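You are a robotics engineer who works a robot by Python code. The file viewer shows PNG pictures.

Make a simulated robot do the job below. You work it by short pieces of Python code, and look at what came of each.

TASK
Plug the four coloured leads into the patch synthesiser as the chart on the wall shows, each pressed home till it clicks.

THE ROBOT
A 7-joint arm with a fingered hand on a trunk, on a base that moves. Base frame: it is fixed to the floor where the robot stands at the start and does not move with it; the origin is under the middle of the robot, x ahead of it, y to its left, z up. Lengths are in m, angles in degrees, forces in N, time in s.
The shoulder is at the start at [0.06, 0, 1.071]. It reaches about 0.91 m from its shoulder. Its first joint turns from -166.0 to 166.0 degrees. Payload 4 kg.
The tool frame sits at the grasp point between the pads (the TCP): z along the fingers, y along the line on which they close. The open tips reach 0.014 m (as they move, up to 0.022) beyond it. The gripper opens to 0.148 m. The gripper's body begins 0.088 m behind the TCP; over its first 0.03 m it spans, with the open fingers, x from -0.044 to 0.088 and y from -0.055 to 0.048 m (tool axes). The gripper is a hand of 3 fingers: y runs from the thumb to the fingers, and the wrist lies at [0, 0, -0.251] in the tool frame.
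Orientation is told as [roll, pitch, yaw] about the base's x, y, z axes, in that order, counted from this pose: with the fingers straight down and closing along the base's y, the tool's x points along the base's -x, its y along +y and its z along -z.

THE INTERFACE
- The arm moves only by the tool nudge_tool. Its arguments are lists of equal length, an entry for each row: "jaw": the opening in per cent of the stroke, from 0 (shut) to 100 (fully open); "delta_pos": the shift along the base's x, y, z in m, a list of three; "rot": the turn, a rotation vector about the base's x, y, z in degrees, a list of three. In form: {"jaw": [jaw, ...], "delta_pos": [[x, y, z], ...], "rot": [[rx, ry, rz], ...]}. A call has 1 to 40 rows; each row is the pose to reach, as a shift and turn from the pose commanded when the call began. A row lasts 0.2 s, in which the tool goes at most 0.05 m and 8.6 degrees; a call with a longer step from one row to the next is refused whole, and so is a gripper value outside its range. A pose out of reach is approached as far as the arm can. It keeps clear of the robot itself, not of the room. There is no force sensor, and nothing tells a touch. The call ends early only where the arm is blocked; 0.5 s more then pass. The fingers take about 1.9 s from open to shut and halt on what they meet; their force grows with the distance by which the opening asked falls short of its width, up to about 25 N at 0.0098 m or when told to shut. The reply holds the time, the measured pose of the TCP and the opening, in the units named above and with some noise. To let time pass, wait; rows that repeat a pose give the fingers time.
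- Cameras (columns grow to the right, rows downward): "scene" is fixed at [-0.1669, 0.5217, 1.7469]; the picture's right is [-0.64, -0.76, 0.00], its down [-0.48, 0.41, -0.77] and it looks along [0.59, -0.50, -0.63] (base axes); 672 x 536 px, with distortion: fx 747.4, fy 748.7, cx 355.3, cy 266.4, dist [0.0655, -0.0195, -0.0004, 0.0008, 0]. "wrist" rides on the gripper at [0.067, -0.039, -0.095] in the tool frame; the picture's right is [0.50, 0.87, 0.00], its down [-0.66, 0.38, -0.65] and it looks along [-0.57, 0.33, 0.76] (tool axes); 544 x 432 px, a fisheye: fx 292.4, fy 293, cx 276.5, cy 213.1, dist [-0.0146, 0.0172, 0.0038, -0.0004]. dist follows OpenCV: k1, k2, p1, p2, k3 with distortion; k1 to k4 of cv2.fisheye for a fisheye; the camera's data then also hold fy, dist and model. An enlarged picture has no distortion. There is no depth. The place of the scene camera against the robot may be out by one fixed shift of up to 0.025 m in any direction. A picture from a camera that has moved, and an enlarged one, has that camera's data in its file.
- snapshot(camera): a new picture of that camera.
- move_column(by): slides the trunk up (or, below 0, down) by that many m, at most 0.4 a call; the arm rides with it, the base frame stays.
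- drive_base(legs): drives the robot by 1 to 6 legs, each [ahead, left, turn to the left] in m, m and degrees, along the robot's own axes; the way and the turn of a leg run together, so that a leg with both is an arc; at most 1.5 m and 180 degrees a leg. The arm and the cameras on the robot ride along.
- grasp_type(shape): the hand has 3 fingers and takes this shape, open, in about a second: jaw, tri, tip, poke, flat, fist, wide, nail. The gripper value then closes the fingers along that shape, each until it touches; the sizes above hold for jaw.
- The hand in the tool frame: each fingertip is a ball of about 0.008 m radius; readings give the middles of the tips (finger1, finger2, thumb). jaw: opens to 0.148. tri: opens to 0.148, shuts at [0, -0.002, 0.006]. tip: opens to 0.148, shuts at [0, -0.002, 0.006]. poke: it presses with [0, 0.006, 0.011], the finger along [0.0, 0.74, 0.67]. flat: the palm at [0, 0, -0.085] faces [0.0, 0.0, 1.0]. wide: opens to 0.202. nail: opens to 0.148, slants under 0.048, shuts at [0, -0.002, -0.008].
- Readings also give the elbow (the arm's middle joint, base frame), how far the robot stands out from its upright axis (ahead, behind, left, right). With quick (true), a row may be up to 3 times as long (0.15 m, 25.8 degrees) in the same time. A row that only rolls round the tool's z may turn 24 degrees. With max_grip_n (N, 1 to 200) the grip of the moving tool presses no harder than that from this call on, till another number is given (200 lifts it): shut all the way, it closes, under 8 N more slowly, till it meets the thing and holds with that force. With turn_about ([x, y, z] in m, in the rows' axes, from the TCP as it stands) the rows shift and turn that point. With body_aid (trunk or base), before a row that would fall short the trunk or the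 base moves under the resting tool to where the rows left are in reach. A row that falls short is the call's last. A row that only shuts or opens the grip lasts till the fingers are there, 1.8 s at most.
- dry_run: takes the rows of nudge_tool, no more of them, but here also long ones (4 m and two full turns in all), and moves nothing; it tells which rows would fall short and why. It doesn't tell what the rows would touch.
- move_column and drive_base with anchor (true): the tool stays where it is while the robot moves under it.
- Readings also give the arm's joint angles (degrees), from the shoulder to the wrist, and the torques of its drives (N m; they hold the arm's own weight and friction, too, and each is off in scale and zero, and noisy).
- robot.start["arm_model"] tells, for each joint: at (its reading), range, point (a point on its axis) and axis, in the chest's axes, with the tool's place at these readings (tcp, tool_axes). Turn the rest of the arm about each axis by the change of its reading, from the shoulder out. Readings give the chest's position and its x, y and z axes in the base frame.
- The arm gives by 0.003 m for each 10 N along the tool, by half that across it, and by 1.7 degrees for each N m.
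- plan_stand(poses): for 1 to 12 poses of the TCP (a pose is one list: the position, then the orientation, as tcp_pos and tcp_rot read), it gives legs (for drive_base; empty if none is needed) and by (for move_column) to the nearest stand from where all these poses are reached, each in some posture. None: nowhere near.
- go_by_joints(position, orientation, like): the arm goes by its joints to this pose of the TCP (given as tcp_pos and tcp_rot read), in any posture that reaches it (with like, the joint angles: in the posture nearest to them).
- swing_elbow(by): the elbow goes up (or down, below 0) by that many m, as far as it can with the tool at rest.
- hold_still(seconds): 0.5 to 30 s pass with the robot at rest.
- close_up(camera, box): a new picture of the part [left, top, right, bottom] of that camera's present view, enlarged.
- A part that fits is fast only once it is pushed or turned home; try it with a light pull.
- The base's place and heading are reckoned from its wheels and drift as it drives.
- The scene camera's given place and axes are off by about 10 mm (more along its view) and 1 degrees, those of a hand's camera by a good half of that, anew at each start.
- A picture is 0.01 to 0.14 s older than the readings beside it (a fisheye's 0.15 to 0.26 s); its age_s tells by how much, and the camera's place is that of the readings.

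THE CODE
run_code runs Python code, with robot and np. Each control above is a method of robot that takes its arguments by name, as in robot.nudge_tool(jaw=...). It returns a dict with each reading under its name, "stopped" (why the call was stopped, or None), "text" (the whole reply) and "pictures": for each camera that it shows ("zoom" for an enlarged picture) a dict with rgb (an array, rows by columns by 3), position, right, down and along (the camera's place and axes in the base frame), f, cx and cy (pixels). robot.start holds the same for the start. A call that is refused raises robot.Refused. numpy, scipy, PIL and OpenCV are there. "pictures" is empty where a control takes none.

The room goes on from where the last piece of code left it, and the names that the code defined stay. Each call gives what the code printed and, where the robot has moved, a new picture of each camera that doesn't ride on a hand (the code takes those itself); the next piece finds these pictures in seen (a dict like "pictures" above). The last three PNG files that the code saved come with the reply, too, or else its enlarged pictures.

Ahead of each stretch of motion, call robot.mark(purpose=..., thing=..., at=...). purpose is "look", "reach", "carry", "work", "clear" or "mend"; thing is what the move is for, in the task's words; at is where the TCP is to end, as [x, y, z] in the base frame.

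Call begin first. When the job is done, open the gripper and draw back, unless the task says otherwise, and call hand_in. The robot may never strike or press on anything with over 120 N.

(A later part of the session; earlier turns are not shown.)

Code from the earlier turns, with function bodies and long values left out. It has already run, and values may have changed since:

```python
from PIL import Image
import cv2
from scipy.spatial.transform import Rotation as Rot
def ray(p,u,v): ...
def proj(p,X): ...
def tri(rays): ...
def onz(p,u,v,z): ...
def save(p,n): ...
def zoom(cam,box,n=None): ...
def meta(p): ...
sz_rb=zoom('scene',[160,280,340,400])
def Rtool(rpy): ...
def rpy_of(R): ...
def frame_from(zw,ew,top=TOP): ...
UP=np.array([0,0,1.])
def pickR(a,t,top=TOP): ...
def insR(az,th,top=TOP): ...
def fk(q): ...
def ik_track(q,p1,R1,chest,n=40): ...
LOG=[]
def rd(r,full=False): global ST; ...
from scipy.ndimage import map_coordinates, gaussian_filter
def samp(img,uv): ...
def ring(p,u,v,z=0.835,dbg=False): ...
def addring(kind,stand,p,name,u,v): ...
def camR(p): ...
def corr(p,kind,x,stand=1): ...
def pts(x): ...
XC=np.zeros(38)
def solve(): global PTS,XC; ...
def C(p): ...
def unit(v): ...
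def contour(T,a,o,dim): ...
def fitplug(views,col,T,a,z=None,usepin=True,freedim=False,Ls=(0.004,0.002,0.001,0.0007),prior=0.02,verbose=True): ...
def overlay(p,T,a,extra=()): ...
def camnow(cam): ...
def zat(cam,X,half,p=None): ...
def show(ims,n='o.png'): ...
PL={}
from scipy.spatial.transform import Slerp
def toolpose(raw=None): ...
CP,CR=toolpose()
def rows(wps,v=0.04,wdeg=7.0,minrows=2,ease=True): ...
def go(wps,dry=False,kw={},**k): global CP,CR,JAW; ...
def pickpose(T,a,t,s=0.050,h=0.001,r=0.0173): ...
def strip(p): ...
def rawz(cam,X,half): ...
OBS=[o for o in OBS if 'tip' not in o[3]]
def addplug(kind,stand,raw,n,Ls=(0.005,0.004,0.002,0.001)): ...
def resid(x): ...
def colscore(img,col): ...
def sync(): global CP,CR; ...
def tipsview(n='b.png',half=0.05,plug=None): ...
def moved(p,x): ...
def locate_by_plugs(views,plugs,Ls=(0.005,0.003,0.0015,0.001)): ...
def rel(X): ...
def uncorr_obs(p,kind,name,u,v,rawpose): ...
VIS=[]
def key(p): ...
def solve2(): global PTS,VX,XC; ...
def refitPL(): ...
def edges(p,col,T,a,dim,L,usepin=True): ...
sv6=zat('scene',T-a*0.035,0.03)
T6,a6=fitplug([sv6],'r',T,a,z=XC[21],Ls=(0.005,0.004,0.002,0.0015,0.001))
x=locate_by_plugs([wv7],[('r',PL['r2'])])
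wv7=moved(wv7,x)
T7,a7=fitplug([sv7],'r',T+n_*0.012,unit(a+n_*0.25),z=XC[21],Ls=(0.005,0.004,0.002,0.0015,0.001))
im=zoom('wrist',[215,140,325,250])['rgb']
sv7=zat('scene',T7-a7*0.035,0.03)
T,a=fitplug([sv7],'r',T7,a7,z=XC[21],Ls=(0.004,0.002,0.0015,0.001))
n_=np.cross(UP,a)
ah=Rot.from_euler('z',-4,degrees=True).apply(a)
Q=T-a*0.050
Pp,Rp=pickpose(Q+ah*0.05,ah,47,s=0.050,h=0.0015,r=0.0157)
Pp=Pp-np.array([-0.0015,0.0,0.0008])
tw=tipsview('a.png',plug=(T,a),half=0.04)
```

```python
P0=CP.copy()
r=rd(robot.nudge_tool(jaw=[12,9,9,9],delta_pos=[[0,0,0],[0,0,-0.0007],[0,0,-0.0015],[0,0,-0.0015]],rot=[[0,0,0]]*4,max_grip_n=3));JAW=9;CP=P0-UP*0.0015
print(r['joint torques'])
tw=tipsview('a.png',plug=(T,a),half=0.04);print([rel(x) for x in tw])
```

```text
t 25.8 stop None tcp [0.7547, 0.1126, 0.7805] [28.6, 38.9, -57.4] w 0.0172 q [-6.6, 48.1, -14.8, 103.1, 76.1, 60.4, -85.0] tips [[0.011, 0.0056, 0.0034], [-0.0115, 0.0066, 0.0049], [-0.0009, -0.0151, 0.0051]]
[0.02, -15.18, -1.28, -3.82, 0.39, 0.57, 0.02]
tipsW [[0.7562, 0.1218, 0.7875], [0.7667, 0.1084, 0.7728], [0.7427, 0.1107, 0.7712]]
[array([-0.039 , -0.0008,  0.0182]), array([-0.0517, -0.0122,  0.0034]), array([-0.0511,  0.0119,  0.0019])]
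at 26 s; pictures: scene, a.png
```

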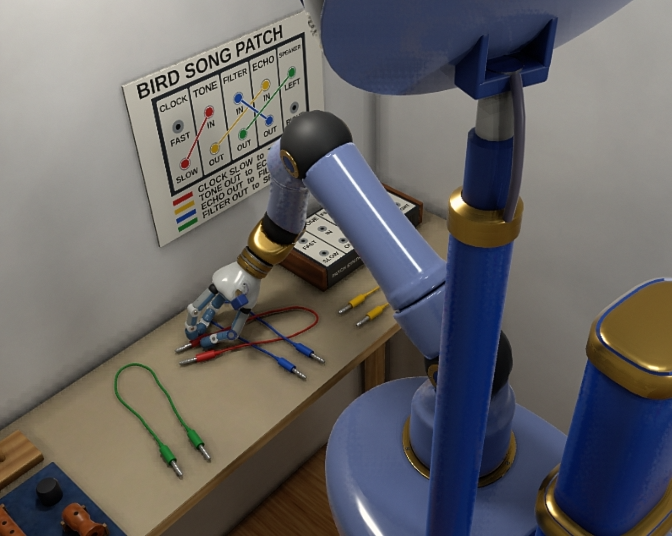

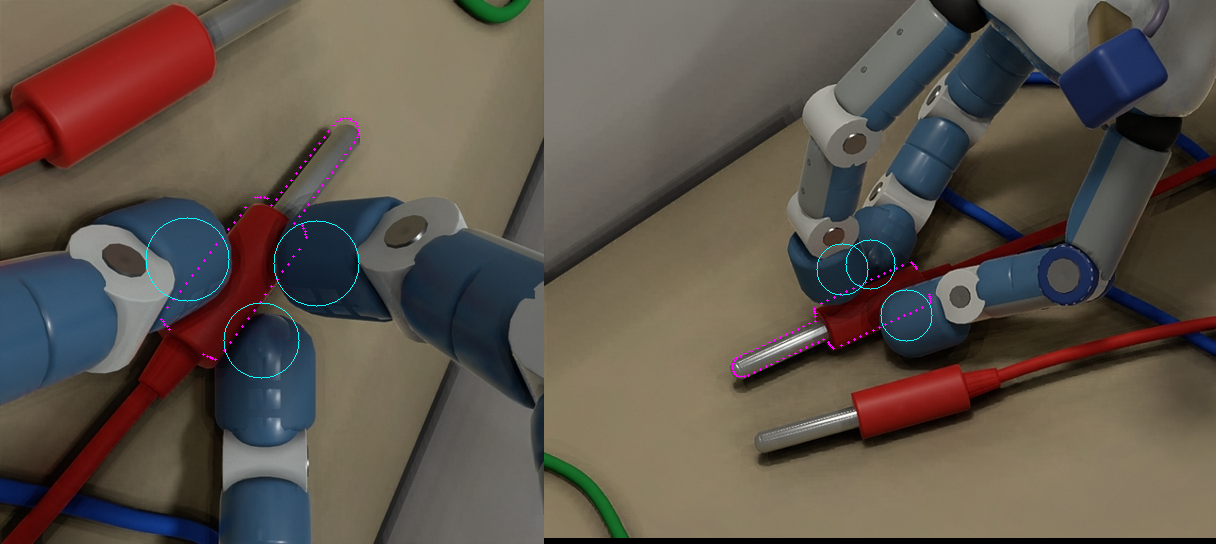

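```python
robot.mark(purpose='carry',thing='red lead, first plug',at=[0.814,-0.218,0.9])
go([(CP+UP*0.02,CR,9)],v=0.007)
tw=tipsview('a.png',plug=None,half=0.04)
```

```text
t 26.7 stop None tcp [0.7551, 0.1109, 0.7987] [28.6, 38.9, -57.4] w 0.0158 q [-7.0, 45.5, -15.3, 103.7, 74.6, 61.0, -82.7] tips [[0.0094, 0.0058, 0.0037], [-0.0115, 0.0066, 0.0049], [-0.0009, -0.0151, 0.0051]]
rows 3 err mm [-0.5 -1.7 -0.5] deg [-0.22 -0.53  0.13] tq [0.14, -15.67, -1.24, -4.46, 0.43, 0.73, 0.07] chest [0.206, -0.0317, 1.0114]
tipsW [[0.7575, 0.1203, 0.8043], [0.7671, 0.1076, 0.7907], [0.7431, 0.11, 0.7891]]
at 27 s; pictures: scene, a.png
```

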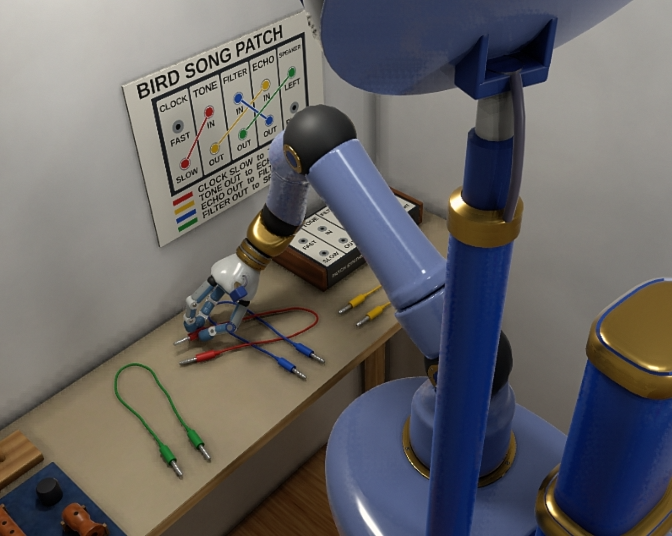

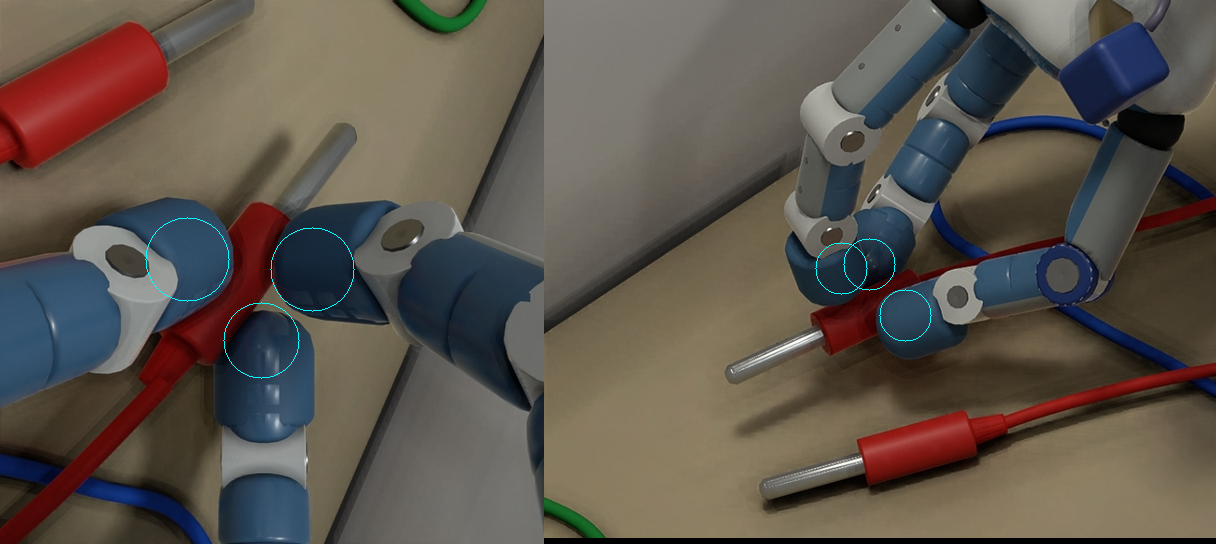

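```python
def heldfit(col,T0_,a0_,Ls=(0.004,0.003,0.002,0.0015,0.001),name='a.png',wx=None,half=0.035):
    sv=zat('scene',T0_-a0_*0.025,half);wv=C(zoom('wrist',[200,90,370,260]))
    if wx is not None: wv=moved(wv,wx)
    T_,a_=fitplug([sv,wv],col,T0_,a0_,Ls=Ls)
    show([overlay(wv,T_,a_),overlay(sv,T_,a_)],name);return T_,a_,wv,sv
Th,ah,wv,sv=heldfit('r',T+UP*0.018,a)
pt,Rt=toolpose();Tt=Rt.T@(Th-pt);at=Rt.T@ah;print('in tool',Tt,at,'theta',np.degrees(np.arccos(at[2])))
def insertR(at,az):
    # hand orientation that makes the held plug point straight down, tool z heading = az
    z=np.array([0,0,1.]);e=unit(z-at*(z@at));h=np.array([np.cos(np.radians(az)),np.sin(np.radians(az)),0])
    A=np.stack([at,e,np.cross(at,e)],1);B=np.stack([-UP,h,np.cross(-UP,h)],1);return B@A.T
for az in (-5,7,18):
    Ri=insertR(at,az);Pi=PTS['B2']+UP*0.02-Ri@Tt
    q,e,el,wr=ik_track(np.array(ST['joint angles']),Pi,Ri,np.array(ST['chest position']),n=25);print(az,Pi,q.round(0),e,el,wr)
Ri=insertR(at,5);Pi=PTS['B2']+UP*0.02-Ri@Tt
def mid(R0_,R1_,s): return Slerp([0,1],Rot.from_matrix([R0_,R1_]))(s).as_matrix()
WP=[(CP+np.array([-0.005,-0.03,0.07]),mid(CR,Ri,0.15),9),(Pi+np.array([-0.025,0.09,0.035]),mid(CR,Ri,0.75),9),(Pi,Ri,9)]
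go(WP,dry=True,v=0.035)
```

```text
r T [0.7601 0.1602 0.7855] a [0.0634 0.9974 0.0335] n [[7, 15, 28, 11], [10, 5, 23, 11]] medres 1.23 
in tool [0.0227 0.0098 0.0456] [0.6499 0.2872 0.7037] theta 45.27870553778235
-5 [ 0.8044 -0.217   0.8874] [  60.   32.   42.  118.   27.   -6. -167.] 3.9629045727428156e-06 [ 0.3874 -0.1922  1.2839] [ 0.627  -0.2015  1.0637]
7 [ 0.8044 -0.2201  0.8874] [  70.   38.   50.  114.   13.    3. -169.] 4.624771222498326e-05 [ 0.3703 -0.2333  1.2628] [ 0.6276 -0.2418  1.0637]
18 [ 0.805  -0.2229  0.8874] [  76.   45.   57.  108.   -0.   14. -170.] 6.811090852801436e-05 [ 0.3586 -0.2693  1.2343] [ 0.6356 -0.278   1.0637]
18 every row is in reach
fingertips at the last pose, as now bent (base frame): [[0.798, -0.219, 0.877], [0.811, -0.208, 0.89], [0.812, -0.233, 0.889]]
at 27 s; pictures: scene, a.png
```

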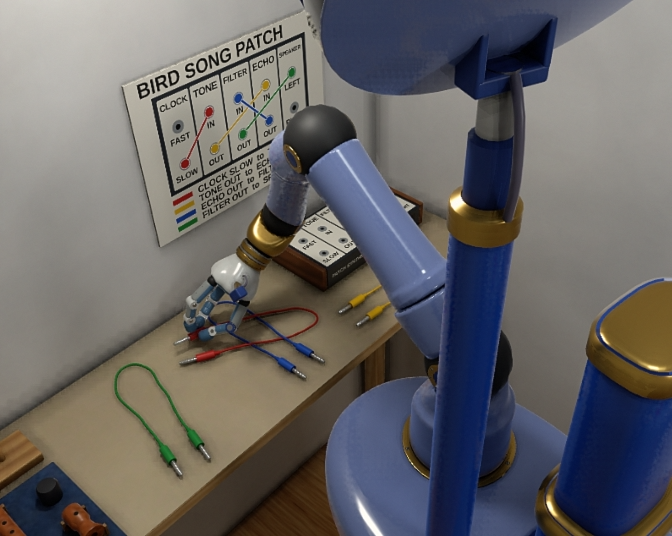

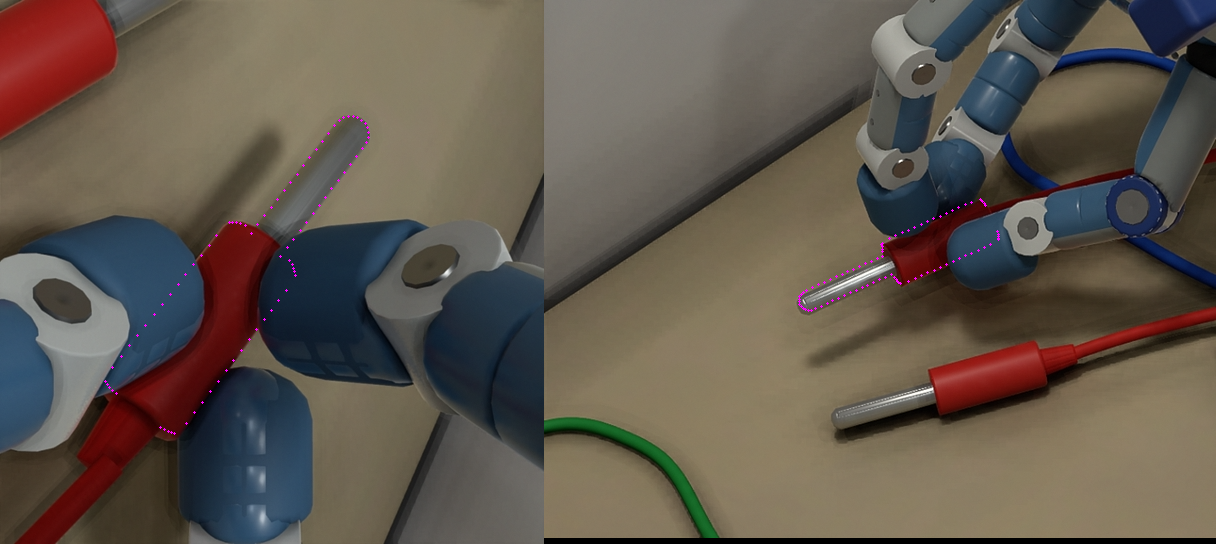

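```python
robot.mark(purpose='carry',thing='red lead, first plug to TONE IN',at=Pi.tolist())
go(WP,v=0.035)
pt,Rt=toolpose();Te,ae=pt+Rt@Tt,Rt@at
w_=camnow('wrist');show([overlay(w_,Te,ae,[PTS['B2']]),overlay(zat('scene',Te,0.07),Te,ae,[PTS['B2']])],'a.png')
```

```text
t 30.9 stop None tcp [0.8031, -0.2209, 0.8881] [-22.5, -40.2, 37.9] w 0.0142 q [68.4, 36.4, 48.7, 114.5, 19.2, 2.3, -173.6] tips [[0.0136, 0.0077, 0.0062], [-0.0134, 0.0071, 0.006], [-0.0003, -0.0149, 0.0067]]
rows 18 err mm [-2.  -2.1  0.6] deg [-0.42  0.14  0.45] tq [0.27, -11.47, 3.59, -4.67, -0.01, -0.41, -0.02] chest [0.2059, -0.032, 1.0112]
at 31 s; pictures: scene, a.png
```

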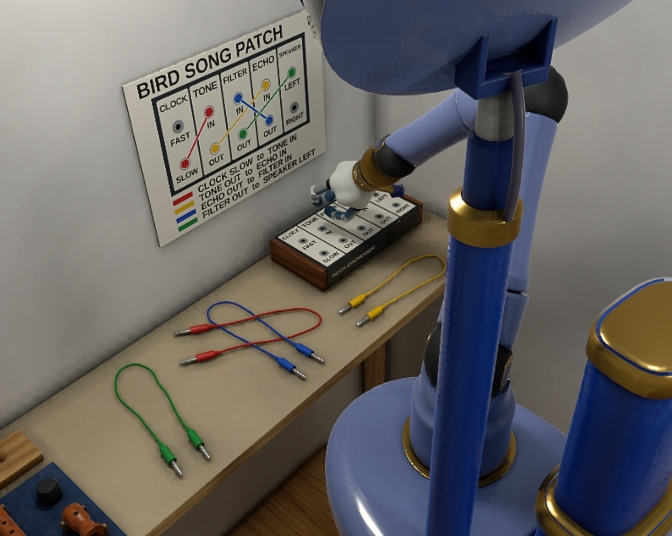

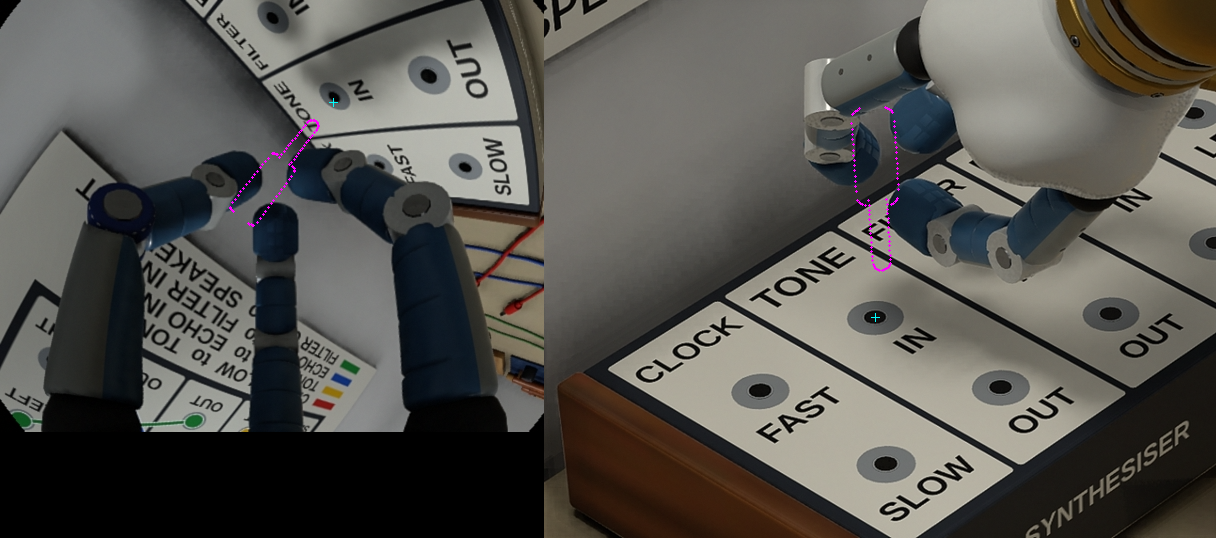

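```python
RAW5=robot.snapshot(camera='wrist')['pictures']['wrist'];FT5=np.array(ST['fingertips']);print(FT5)
def ringz(p,u,v,z):
    return ring(p,u,v,z)
w_=camnow('wrist');ims=[]
for n in ['B2','F2','B3','F1']:
    z_=rawz('wrist',PTS[n],0.018);q=C(z_);u,v=proj(q,PTS[n])[0]
    g=gaussian_filter(z_['rgb'].astype(float).mean(2),3);yy,xx=np.mgrid[:g.shape[0],:g.shape[1]]
    m=(g<0.35*np.median(g))&(np.hypot(xx-u,yy-v)<0.008*q['f']/np.linalg.norm(PTS[n]-q['position']))
    uv,r_,ql=ring(q,xx[m].mean(),yy[m].mean(),z=XC[17]);print(n,(u,v),uv,r_,ql)
    if ql>0.6: OBS.append(('w',1,strip(z_),n,*uv))
wq=zoom('wrist',[170,90,390,310]);sq=rawz('scene',toolpose()[0],0.04)
show([wq['rgb'],sq['rgb']],'a.png')
solve2()
save(zoom('scene',[160,280,340,400]),'b.png')
```

```text
[[ 0.0136  0.0077  0.0062]
 [-0.0134  0.0071  0.006 ]
 [-0.0003 -0.0149  0.0067]]
B2 (np.float64(250.73866316671797), np.float64(298.31705117861634)) [259.3912 269.1862] 0.009521422965109116 1.0
F2 (np.float64(225.02716179903388), np.float64(317.3024084210597)) [246.2075 277.5931] 0.009473112644341036 1.0
B3 (np.float64(272.0785422426505), np.float64(171.49777735496616)) [271.619  134.7447] 0.009565406363586295 1.0
F1 (np.float64(231.60923697442536), np.float64(293.35246191970987)) [255.4991 267.3981] 0.00942954423230432 1.0
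rms 0.41 
scene [0.011  0.006  0.0278] [-0.4465 -0.5322  0.6214] 
wrist [0.0019 0.0026 0.0055] [ 0.1481 -0.875   0.5062] sd [0.0006 0.0006 0.0018] [0.1496 0.1758 0.1678] 
base [-0.0035 -0.0012 -0.0025] 
grid [ 0.7975 -0.2762  0.8166  0.1272  0.0541  0.0582  0.7682] sd [0.0013 0.0011 0.0011 0.0027 0.0002 0.0002 0.0011] cap 0.0023784687050923113
[ 0.1914 -0.2596  1.1445] [-0.2 -0.1  0.5] [-0.01  0.01  0.05]
[ 0.3947 -0.2909  1.0856] [-0.5 -0.7 -0.7] [-0.08 -0.08  0.02]
[0.673  0.0791 0.928 ] [-0.9  0.2 -0.1] [0.01 0.06 0.02]
[0.6742 0.0908 0.8845] [ 0.5 -0.3  0.3] [-0.01 -0.03 -0.01]
[ 0.7094 -0.2932  0.9228] [0.7 1.1 0.3] [ 0.21  0.12 -0.19]
at 31 s; pictures: a.png, b.png
```

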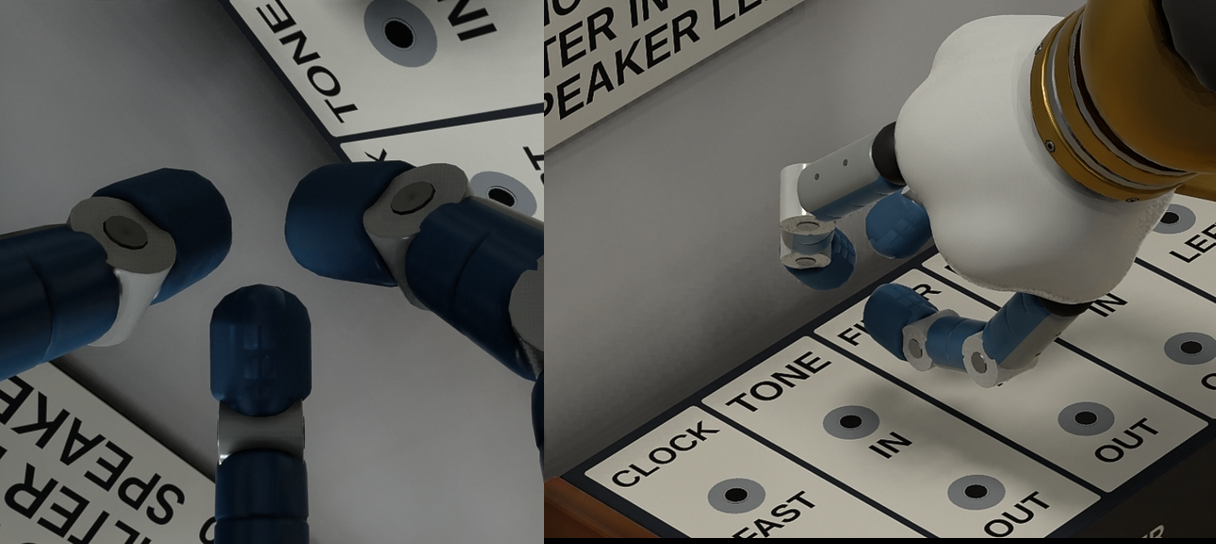

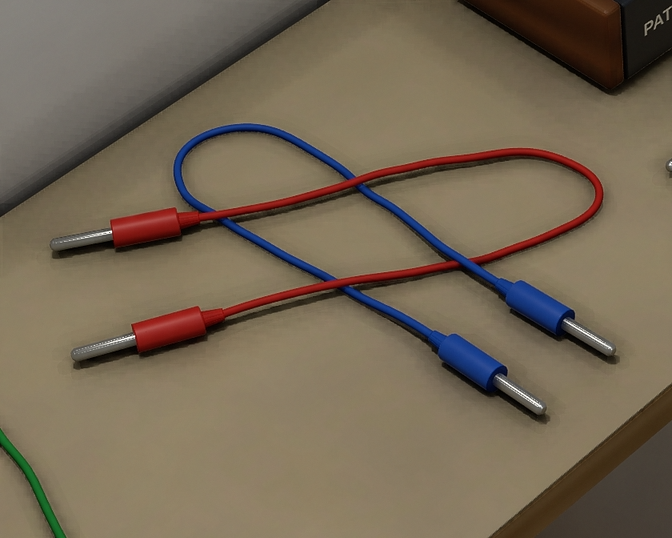

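```python
for i,(uw,us) in enumerate([((330,224),(349,313)),((260,328),(278,257)),((190,213),(353,225))]):
    ft=np.array([[0.0133,0.0077,0.006],[-0.0133,0.0077,0.006],[0,-0.0153,0.006]])[i]
    VIS.append((strip(RAW5),ft,'w',strip(wq),*uw));VIS.append((strip(RAW5),ft,'s',strip(sq),*us))
solve2();refitPL()
ZA=XC[21]
def findplug(n,tip_uv,rear_uv,p,name=None):
    q=C(p);T=onz(q,*tip_uv,ZA);a=unit(T-onz(q,*rear_uv,ZA))
    sv=zat('scene',T-a*0.035,0.04);T,a=fitplug([sv],n[0],T,a,z=ZA,Ls=(0.004,0.003,0.002,0.001));PL[n]=(T,a)
    if name: show([overlay(sv,T,a)],name)
    return T,a
T,a=findplug('r1',(50,245),(180,224),sz_rb);n_=np.cross(UP,a)
Pp,Rp=pickpose(T,a,58,s=0.050,h=0.0,r=0.0157)
Pp=Pp-np.array([-0.0015,0.0,0.0008]);print(Pp)
WP=[(Pp+np.array([-0.02,-0.09,0.10]),mid(CR,Rp,0.7),15),(Pp+UP*0.03-a*0.005,Rp,18),(Pp+UP*0.009,Rp,18,0.015)]
q=np.array(ST['joint angles'])
for w_ in WP:
    q,e,el,wr=ik_track(q,w_[0],w_[1],np.array(ST['chest position']),n=15);print(q.round(0),e,el,wr)
go(WP,dry=True)
```

```text
rms 0.5 
scene [0.0067 0.0073 0.0294] [-0.4135 -0.3814  0.7007] 
wrist [0.0025 0.0026 0.0059] [ 0.1761 -0.9467  0.6082] sd [0.0005 0.0005 0.0009] [0.1485 0.1738 0.164 ] 
base [-0.0032 -0.0002 -0.0021] 
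grid [ 0.7972 -0.2759  0.8163  0.1248  0.0541  0.0581  0.7679] sd [0.0009 0.0009 0.0009 0.0026 0.0001 0.0002 0.0009] cap 0.001888175479769586
[ 0.1914 -0.2596  1.1445] [-0.2 -0.   0.5] [-0.01  0.    0.01]
[ 0.3947 -0.2909  1.0856] [-0.3 -0.2 -0.8] [-0.07 -0.09  0.01]
[0.673  0.0791 0.928 ] [-0.7 -0.  -0.2] [-0.01  0.08  0.02]
[0.6742 0.0908 0.8845] [ 0.5 -0.4  0.2] [-0.04 -0.06 -0.01]
[ 0.7094 -0.2932  0.9228] [0.7 0.9 0.4] [ 0.21  0.14 -0.19]
r T [0.7998 0.1414 0.7679] a [0.4274 0.9041 0.    ] n [[28, 16, 28, 11]] medres 0.82 
[0.7796 0.0954 0.777 ]
[ 34.  30.  25. 112.  47.  38. -92.] 1.2744050045585094e-06 [ 0.4387 -0.1314  1.2851] [ 0.6802 -0.1374  1.067 ]
[ 30.  49.  26. 111.  78.  39. -90.] 9.517953883383724e-07 [ 0.5114 -0.1567  1.2084] [ 0.6866 -0.1013  0.9398]
[ 23.  50.  17. 110.  85.  43. -94.] 9.250039749590294e-07 [ 0.5291 -0.1303  1.2004] [ 0.6887 -0.0968  0.9188]
22 every row is in reach
fingertips at the last pose, as now bent (base frame): [[0.784, 0.107, 0.796], [0.79, 0.09, 0.777], [0.767, 0.101, 0.777]]
at 31 s; pictures: scene, 192_zoom.png
```

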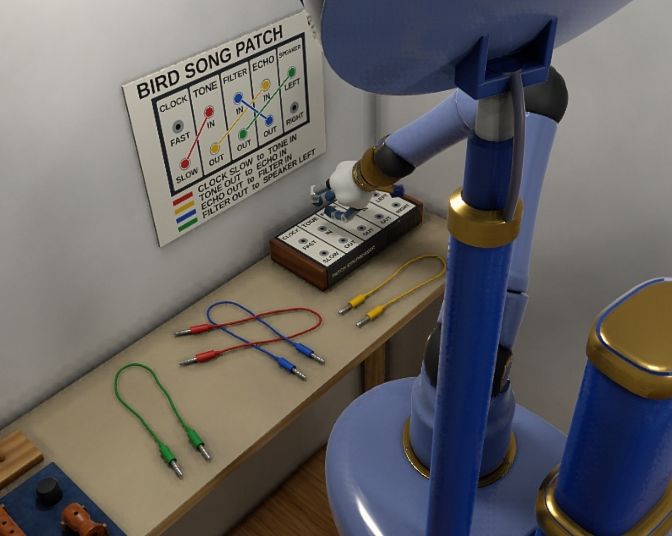

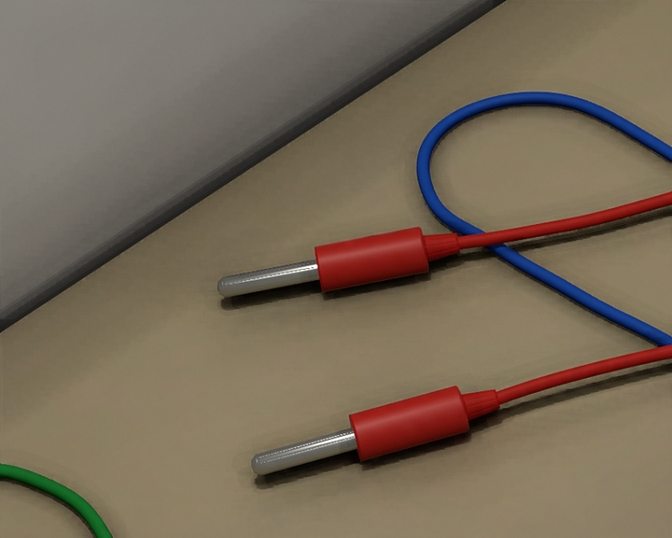

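```python
Pp,Rp=pickpose(T,a,55,s=0.048,h=0.0,r=0.0157)
Pp=Pp-np.array([-0.0015,0.0,0.0008])
WP=[(Pp+np.array([-0.02,-0.09,0.10]),mid(CR,Rp,0.7),15),(Pp+UP*0.03-a*0.005,Rp,18),(Pp+UP*0.007,Rp,18,0.015)]
robot.mark(purpose='mend',thing='red lead, first plug',at=Pp.tolist())
go(WP)
def locwrist(plugs):
    raw=robot.snapshot(camera='wrist')['pictures']['wrist'];wv=C(zoom('wrist',[90,30,400,340]))
    x=locate_by_plugs([wv],plugs);return toolpose(moved(raw,x)),moved(wv,x)
(pt,Rt),wv=locwrist([('r',PL['r1']),('r',PL['r2'])])
print(pt-CP,[rel(pt+Rt@f_) for f_ in np.array(ST['fingertips'])])
tw=tipsview('a.png',plug=(T,a),half=0.04);print([rel(x) for x in tw])
```

```text
t 35.7 stop None tcp [0.7798, 0.0967, 0.7842] [36.1, 44.8, -69.4] w 0.0268 q [37.3, 55.1, 36.9, 110.4, 68.6, 26.8, -86.1] tips [[0.0184, 0.0105, 0.0066], [-0.0188, 0.0095, 0.0061], [-0.0002, -0.0213, 0.006]]
rows 22 err mm [-1.  -0.6 -0.1] deg [-0.02 -0.5   0.18] tq [0.43, -13.92, 4.43, -2.52, 0.34, 0.68, 0.01] chest [0.2061, -0.0316, 1.0115]
shift mm [-0.39  0.09  2.08] deg [ 0.25 -0.01  0.2 ] med 0.63 [38, 47]
[-0.0015  0.0001  0.0021] [array([-0.0308,  0.0003,  0.0318]), array([-0.0497, -0.0177,  0.0053]), array([-0.0496,  0.0183,  0.0057])]
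tipsW [[0.7869, 0.113, 0.7975], [0.795, 0.0881, 0.7711], [0.7626, 0.1036, 0.7714]]
[array([-0.0313, -0.0005,  0.0296]), array([-0.0503, -0.0185,  0.0031]), array([-0.0501,  0.0175,  0.0035])]
at 36 s; pictures: scene, a.png
```

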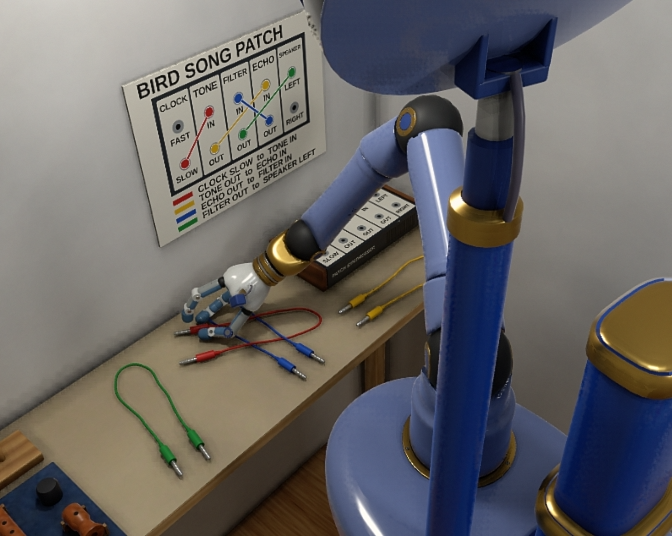

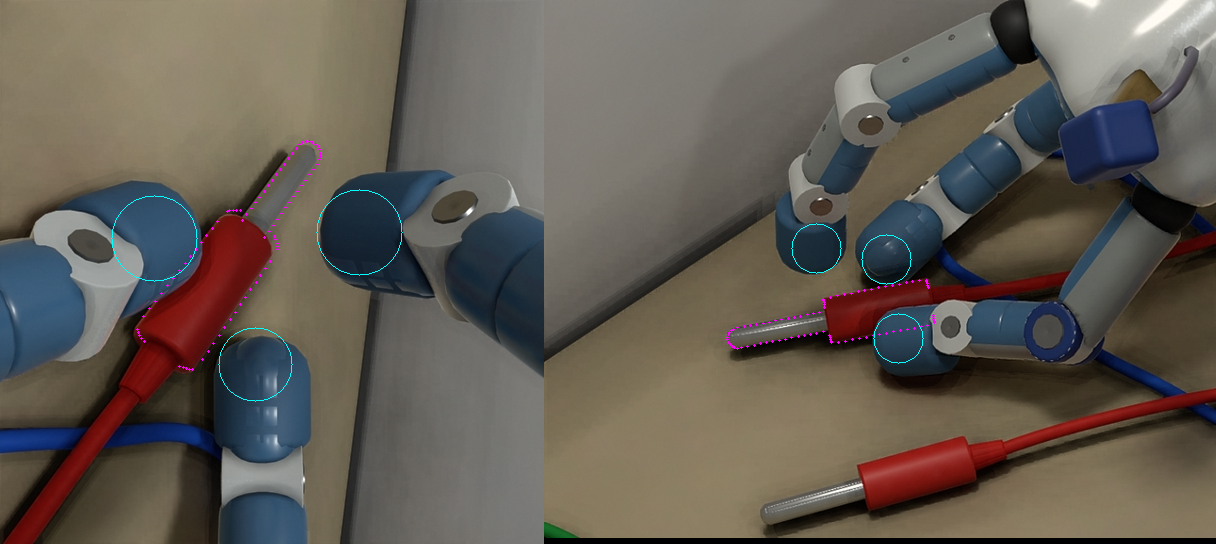

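```python
before=zoom('wrist',[170,80,390,300])['rgb']
go([(CP-UP*0.0065,CR,18)],v=0.004)
after=zoom('wrist',[170,80,390,300])['rgb']
def flow(A,B,boxes):
    out=[]
    for (x0,y0,x1,y1) in boxes:
        a_=cv2.Sobel(cv2.cvtColor(A,cv2.COLOR_RGB2GRAY).astype(np.float32),-1,1,1,ksize=5);b_=cv2.Sobel(cv2.cvtColor(B,cv2.COLOR_RGB2GRAY).astype(np.float32),-1,1,1,ksize=5)
        m=cv2.matchTemplate(b_[max(0,y0-30):y1+30,max(0,x0-30):x1+30],a_[y0:y1,x0:x1],cv2.TM_CCOEFF_NORMED);j,i=np.unravel_index(m.argmax(),m.shape)
        out.append((i-min(30,x0),j-min(30,y0),round(float(m.max()),2)))
    return out
print(flow(before,after,[(55,215,125,280),(420,180,490,240),(210,440,310,500)]))
(pt,Rt),wv=locwrist([('r',PL['r1']),('r',PL['r2'])])
print(pt-CP,[rel(pt+Rt@f_) for f_ in np.array(ST['fingertips'])])
tw=tipsview('a.png',plug=(T,a),half=0.04);print([rel(x) for x in tw])
```

```text
t 36.5 stop None tcp [0.7783, 0.096, 0.7815] [36.2, 44.8, -69.3] w 0.0263 q [37.4, 55.9, 37.0, 110.3, 68.8, 26.4, -86.9] tips [[0.0184, 0.0105, 0.0066], [-0.0169, 0.0112, 0.0059], [-0.0002, -0.0198, 0.0047]]
rows 2 err mm [-2.9 -1.2  2.9] deg [-0.16 -0.56  0.22] tq [-0.03, -12.81, 2.08, -2.12, -0.06, -0.33, 0.06] chest [0.2058, -0.0306, 1.0114]
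[(np.int64(4), np.int64(3), 0.97), (np.int64(0), np.int64(0), 0.99), (np.int64(5), np.int64(0), 0.82)]
shift mm [1.03 1.03 0.33] deg [0.19 0.03 0.29] med 0.54 [41, 47]
[-0.0021  0.0006  0.0033] [array([-0.0307,  0.0011,  0.0265]), array([-0.0483, -0.0175,  0.0022]), array([-0.0502,  0.0177,  0.0017])]
tipsW [[0.7849, 0.1125, 0.794], [0.7941, 0.0884, 0.7698], [0.7615, 0.1019, 0.7693]]
[array([-0.0326,  0.0011,  0.0261]), array([-0.0504, -0.0175,  0.0019]), array([-0.0521,  0.0177,  0.0014])]
at 36 s; pictures: scene, a.png
```

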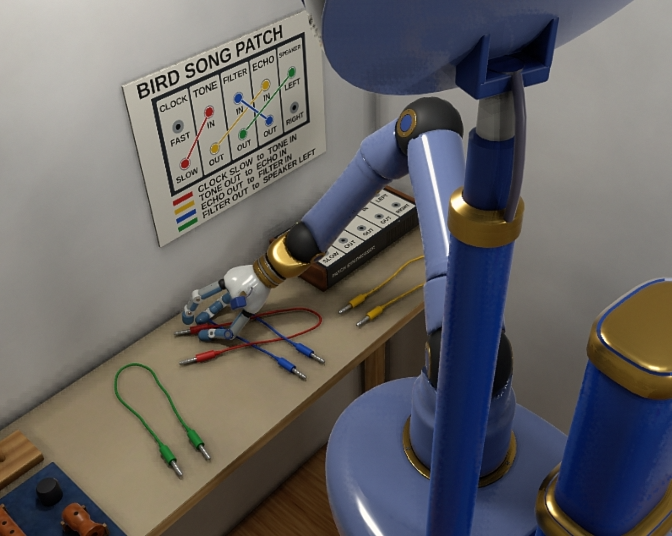

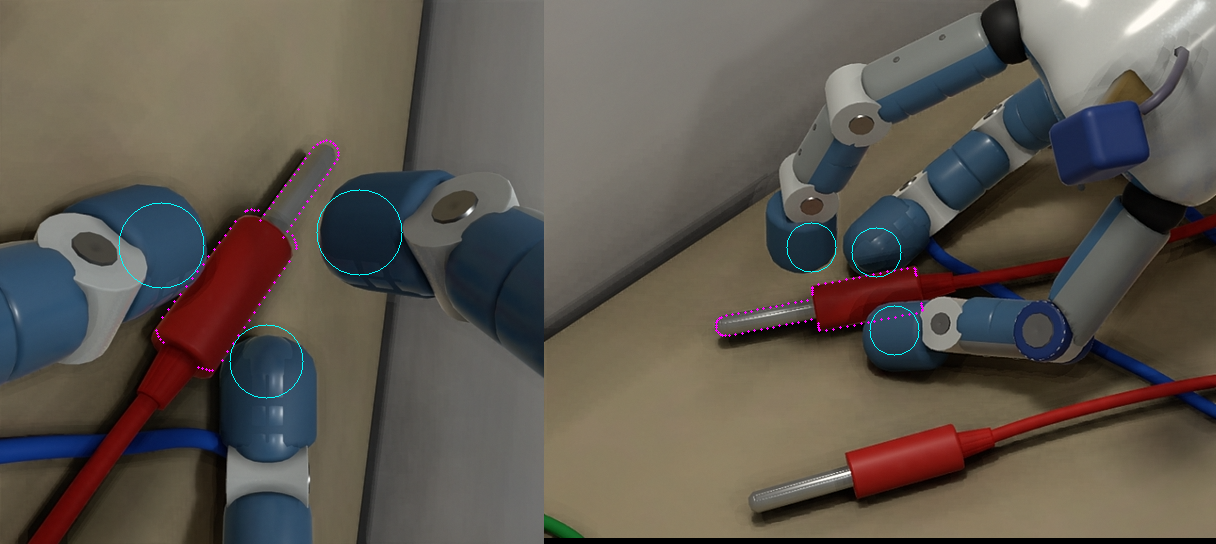

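```python
r=rd(robot.nudge_tool(jaw=[12,9,9,9],delta_pos=[[0,0,0]]*4,rot=[[0,0,0]]*4,max_grip_n=3));JAW=9
print(r['joint torques'])
(pt,Rt),wv=locwrist([('r',PL['r2'])])
tw=tipsview('a.png',plug=(T,a),half=0.04);print([rel(x) for x in tw])
```

```text
t 38.0 stop None tcp [0.779, 0.0976, 0.779] [36.2, 44.8, -69.4] w 0.0211 q [37.4, 56.1, 36.9, 110.1, 68.7, 26.3, -87.0] tips [[0.0114, 0.0072, 0.0044], [-0.0126, 0.0086, 0.0045], [-0.0009, -0.0162, 0.0049]]
[0.11, -13.66, 3.54, -2.11, 0.15, 0.39, 0.11]
shift mm [-0.21 -0.93  0.7 ] deg [-0.07  0.02  0.97] med 0.64 [48]
tipsW [[0.7854, 0.1086, 0.7865], [0.7927, 0.0926, 0.7701], [0.7676, 0.1033, 0.7677]]
[array([-0.0359, -0.001 ,  0.0185]), array([-0.0472, -0.0144,  0.0021]), array([-0.0483,  0.0129, -0.0002])]
at 38 s; pictures: scene, a.png
```

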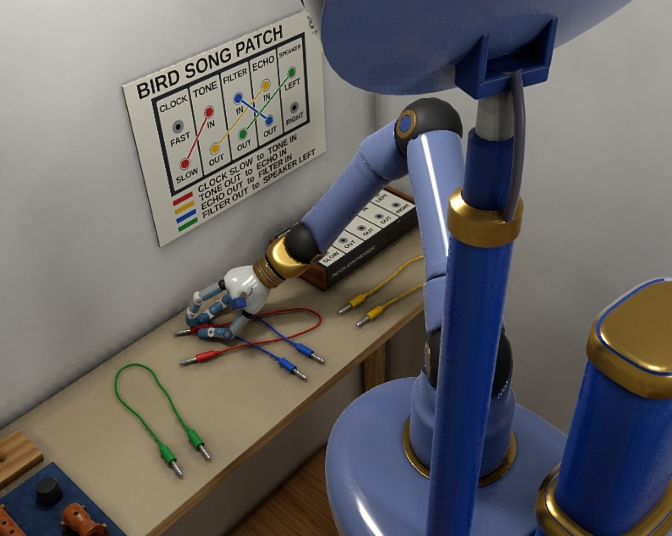

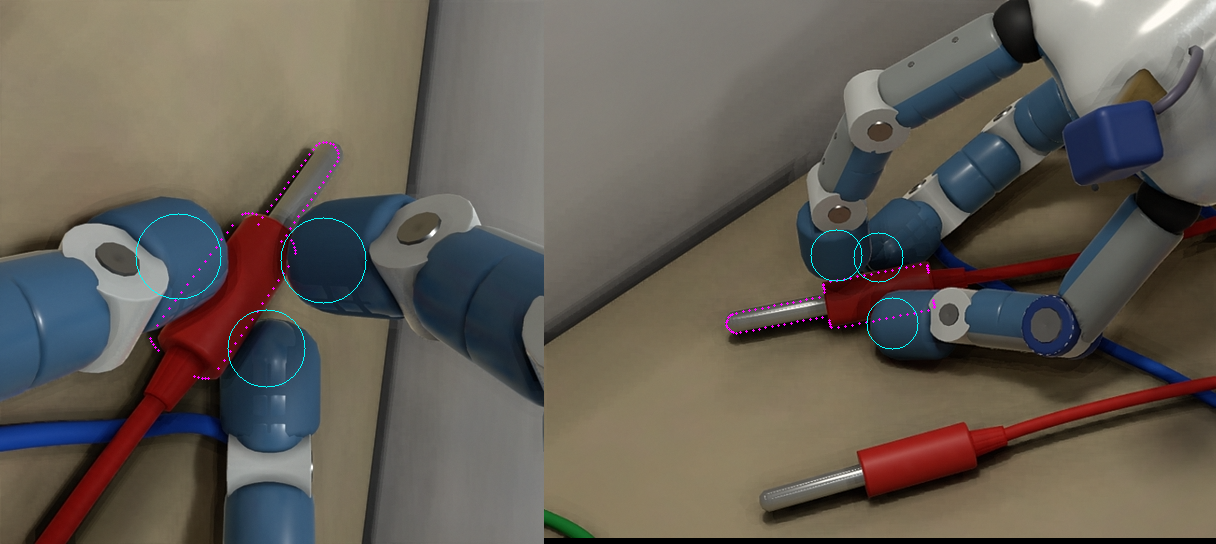

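```python
robot.mark(purpose='carry',thing='red lead, first plug',at=[0.814,-0.218,0.9])
def wz(): return zoom('wrist',[215,110,345,240])['rgb']
I0=wz()
go([(CP+UP*0.015,CR,9)],v=0.006);I1=wz()
r=rd(robot.hold_still(seconds=1.0));I2=wz()
show([I0,I1,I2],'a.png')
```

```text
t 39.1 stop None tcp [0.7807, 0.0968, 0.7925] [36.0, 44.9, -69.5] w 0.0176 q [37.2, 53.7, 36.8, 110.7, 68.1, 27.3, -84.5] tips [[0.0113, 0.0061, 0.0042], [-0.0119, 0.0077, 0.0052], [-0.0002, -0.0152, 0.0049]]
rows 3 err mm [-1.2 -1.1 -0.6] deg [-0.06 -0.45  0.2 ] tq [0.18, -13.77, 4.25, -3.29, 0.27, 0.82, 0.01] chest [0.206, -0.0306, 1.0124]
t 40.1 stop None tcp [0.7808, 0.0968, 0.7925] [36.3, 44.9, -69.5] w 0.0172 q [37.2, 53.7, 36.8, 110.7, 68.1, 27.3, -84.6] tips [[0.0096, 0.0068, 0.0043], [-0.0119, 0.0077, 0.0052], [-0.0002, -0.0152, 0.0049]]
at 40 s; pictures: scene, a.png
```

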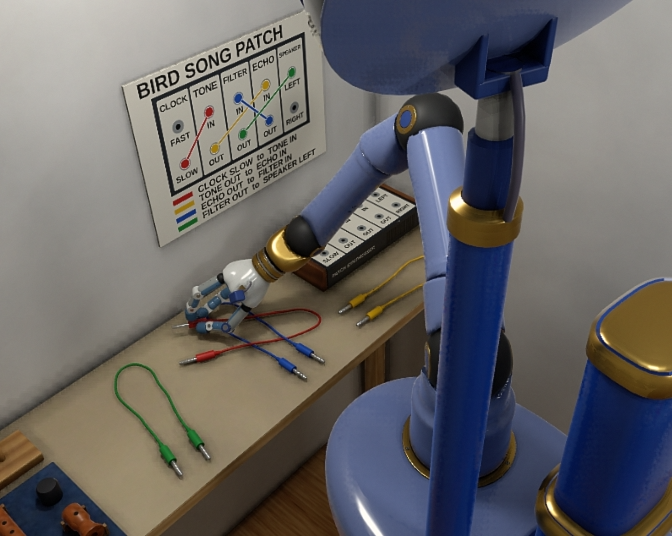

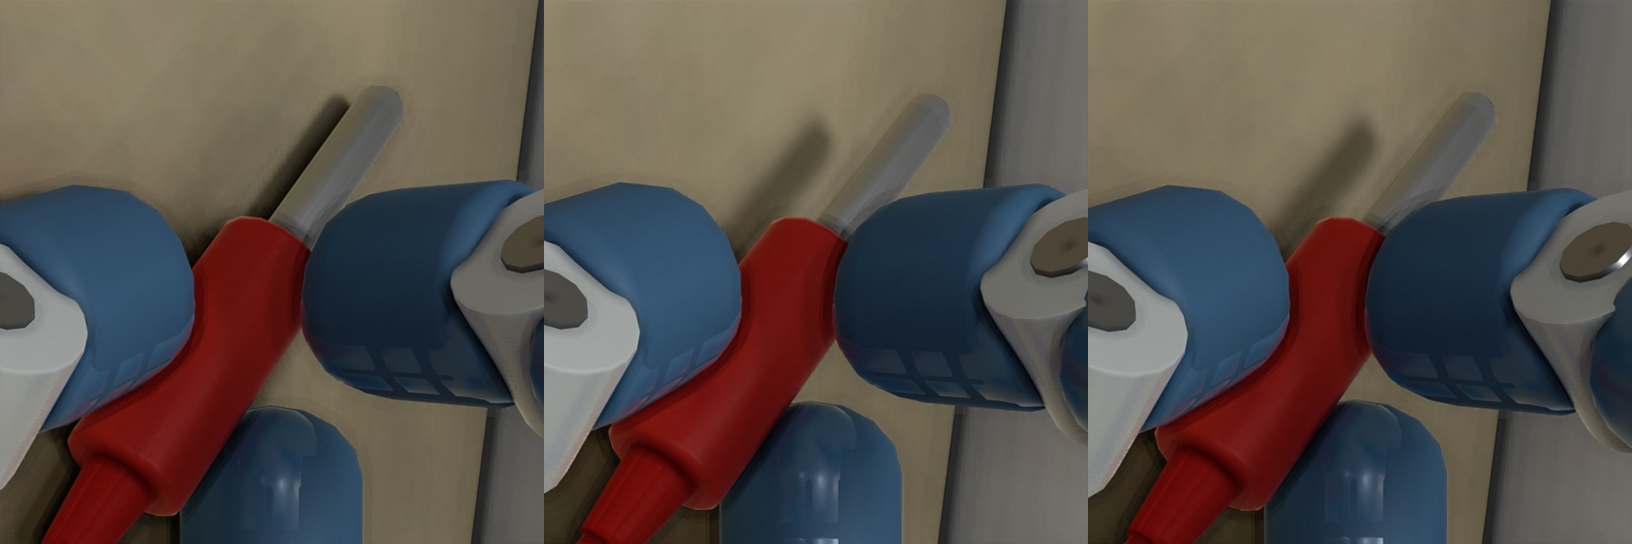

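```python
Is=[]
for i in range(2):
    r=rd(robot.hold_still(seconds=1.5));Is.append(wz())
show([I2]+Is,'a.png')
```

```text
t 41.6 stop None tcp [0.7808, 0.0967, 0.7925] [36.3, 44.9, -69.5] w 0.0172 q [37.2, 53.7, 36.8, 110.7, 68.1, 27.3, -84.6] tips [[0.0096, 0.0068, 0.0043], [-0.0119, 0.0077, 0.0052], [-0.0002, -0.0152, 0.0049]]
t 43.1 stop None tcp [0.7808, 0.0967, 0.7925] [36.3, 44.9, -69.5] w 0.0172 q [37.2, 53.7, 36.8, 110.7, 68.1, 27.3, -84.6] tips [[0.0096, 0.0068, 0.0043], [-0.0119, 0.0077, 0.0052], [-0.0002, -0.0152, 0.0049]]
at 43 s; pictures: scene, a.png
```

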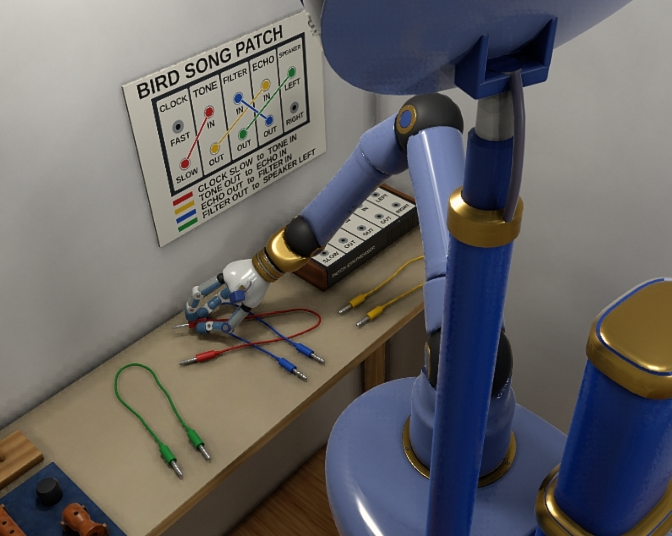

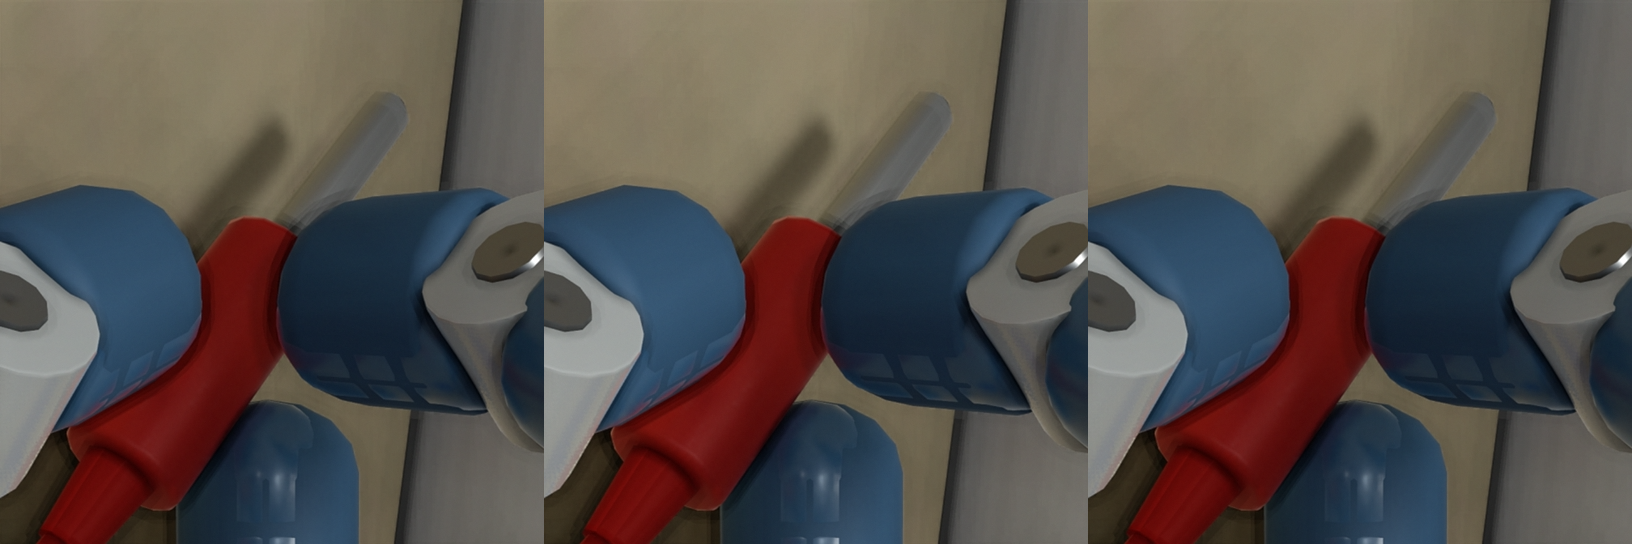

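```python
Th,ah,wv,sv=heldfit('r',T+UP*0.014,a,name='b.png')
pt,Rt=toolpose();Tt=Rt.T@(Th-pt);at=Rt.T@ah;print('in tool',Tt,at,'theta',np.degrees(np.arccos(at[2])))
Ri=insertR(at,0);Pi=PTS['B2']+UP*0.015-Ri@Tt
WP=[(CP+np.array([-0.008,-0.015,0.07]),mid(CR,Ri,0.12),9),(Pi+np.array([-0.025,0.09,0.035]),mid(CR,Ri,0.75),9),(Pi,Ri,9)]
robot.mark(purpose='carry',thing='red lead, first plug to TONE IN',at=Pi.tolist())
go(WP,v=0.028,wdeg=6)
pt,Rt=toolpose();Te,ae=pt+Rt@Tt,Rt@at
w_=camnow('wrist');show([overlay(w_,Te,ae,[PTS['B2']]),overlay(zat('scene',Te,0.07),Te,ae,[PTS['B2']])],'a.png')
```

```text
r T [0.8042 0.1403 0.7805] a [ 0.4621  0.8868 -0.005 ] n [[6, 11, 28, 11], [5, 10, 18, 11]] medres 1.46 
in tool [0.0148 0.0128 0.0475] [0.4694 0.3198 0.823 ] theta 34.61045534525762
t 48.3 stop None tcp [0.8066, -0.2215, 0.8823] [-21.1, -27.9, 40.3] w 0.0134 q [50.9, 31.5, 32.0, 107.3, -2.3, 14.0, -150.3] tips [[0.0131, 0.0065, 0.0057], [-0.0128, 0.0062, 0.0058], [-0.0003, -0.0135, 0.0062]]
rows 24 err mm [-1.2 -0.4 -0.9] deg [0.02 0.22 0.67] tq [0.38, -12.61, 2.44, -5.69, 0.01, -0.6, 0.0] chest [0.2059, -0.0306, 1.0124]
at 48 s; pictures: scene, b.png, a.png
```

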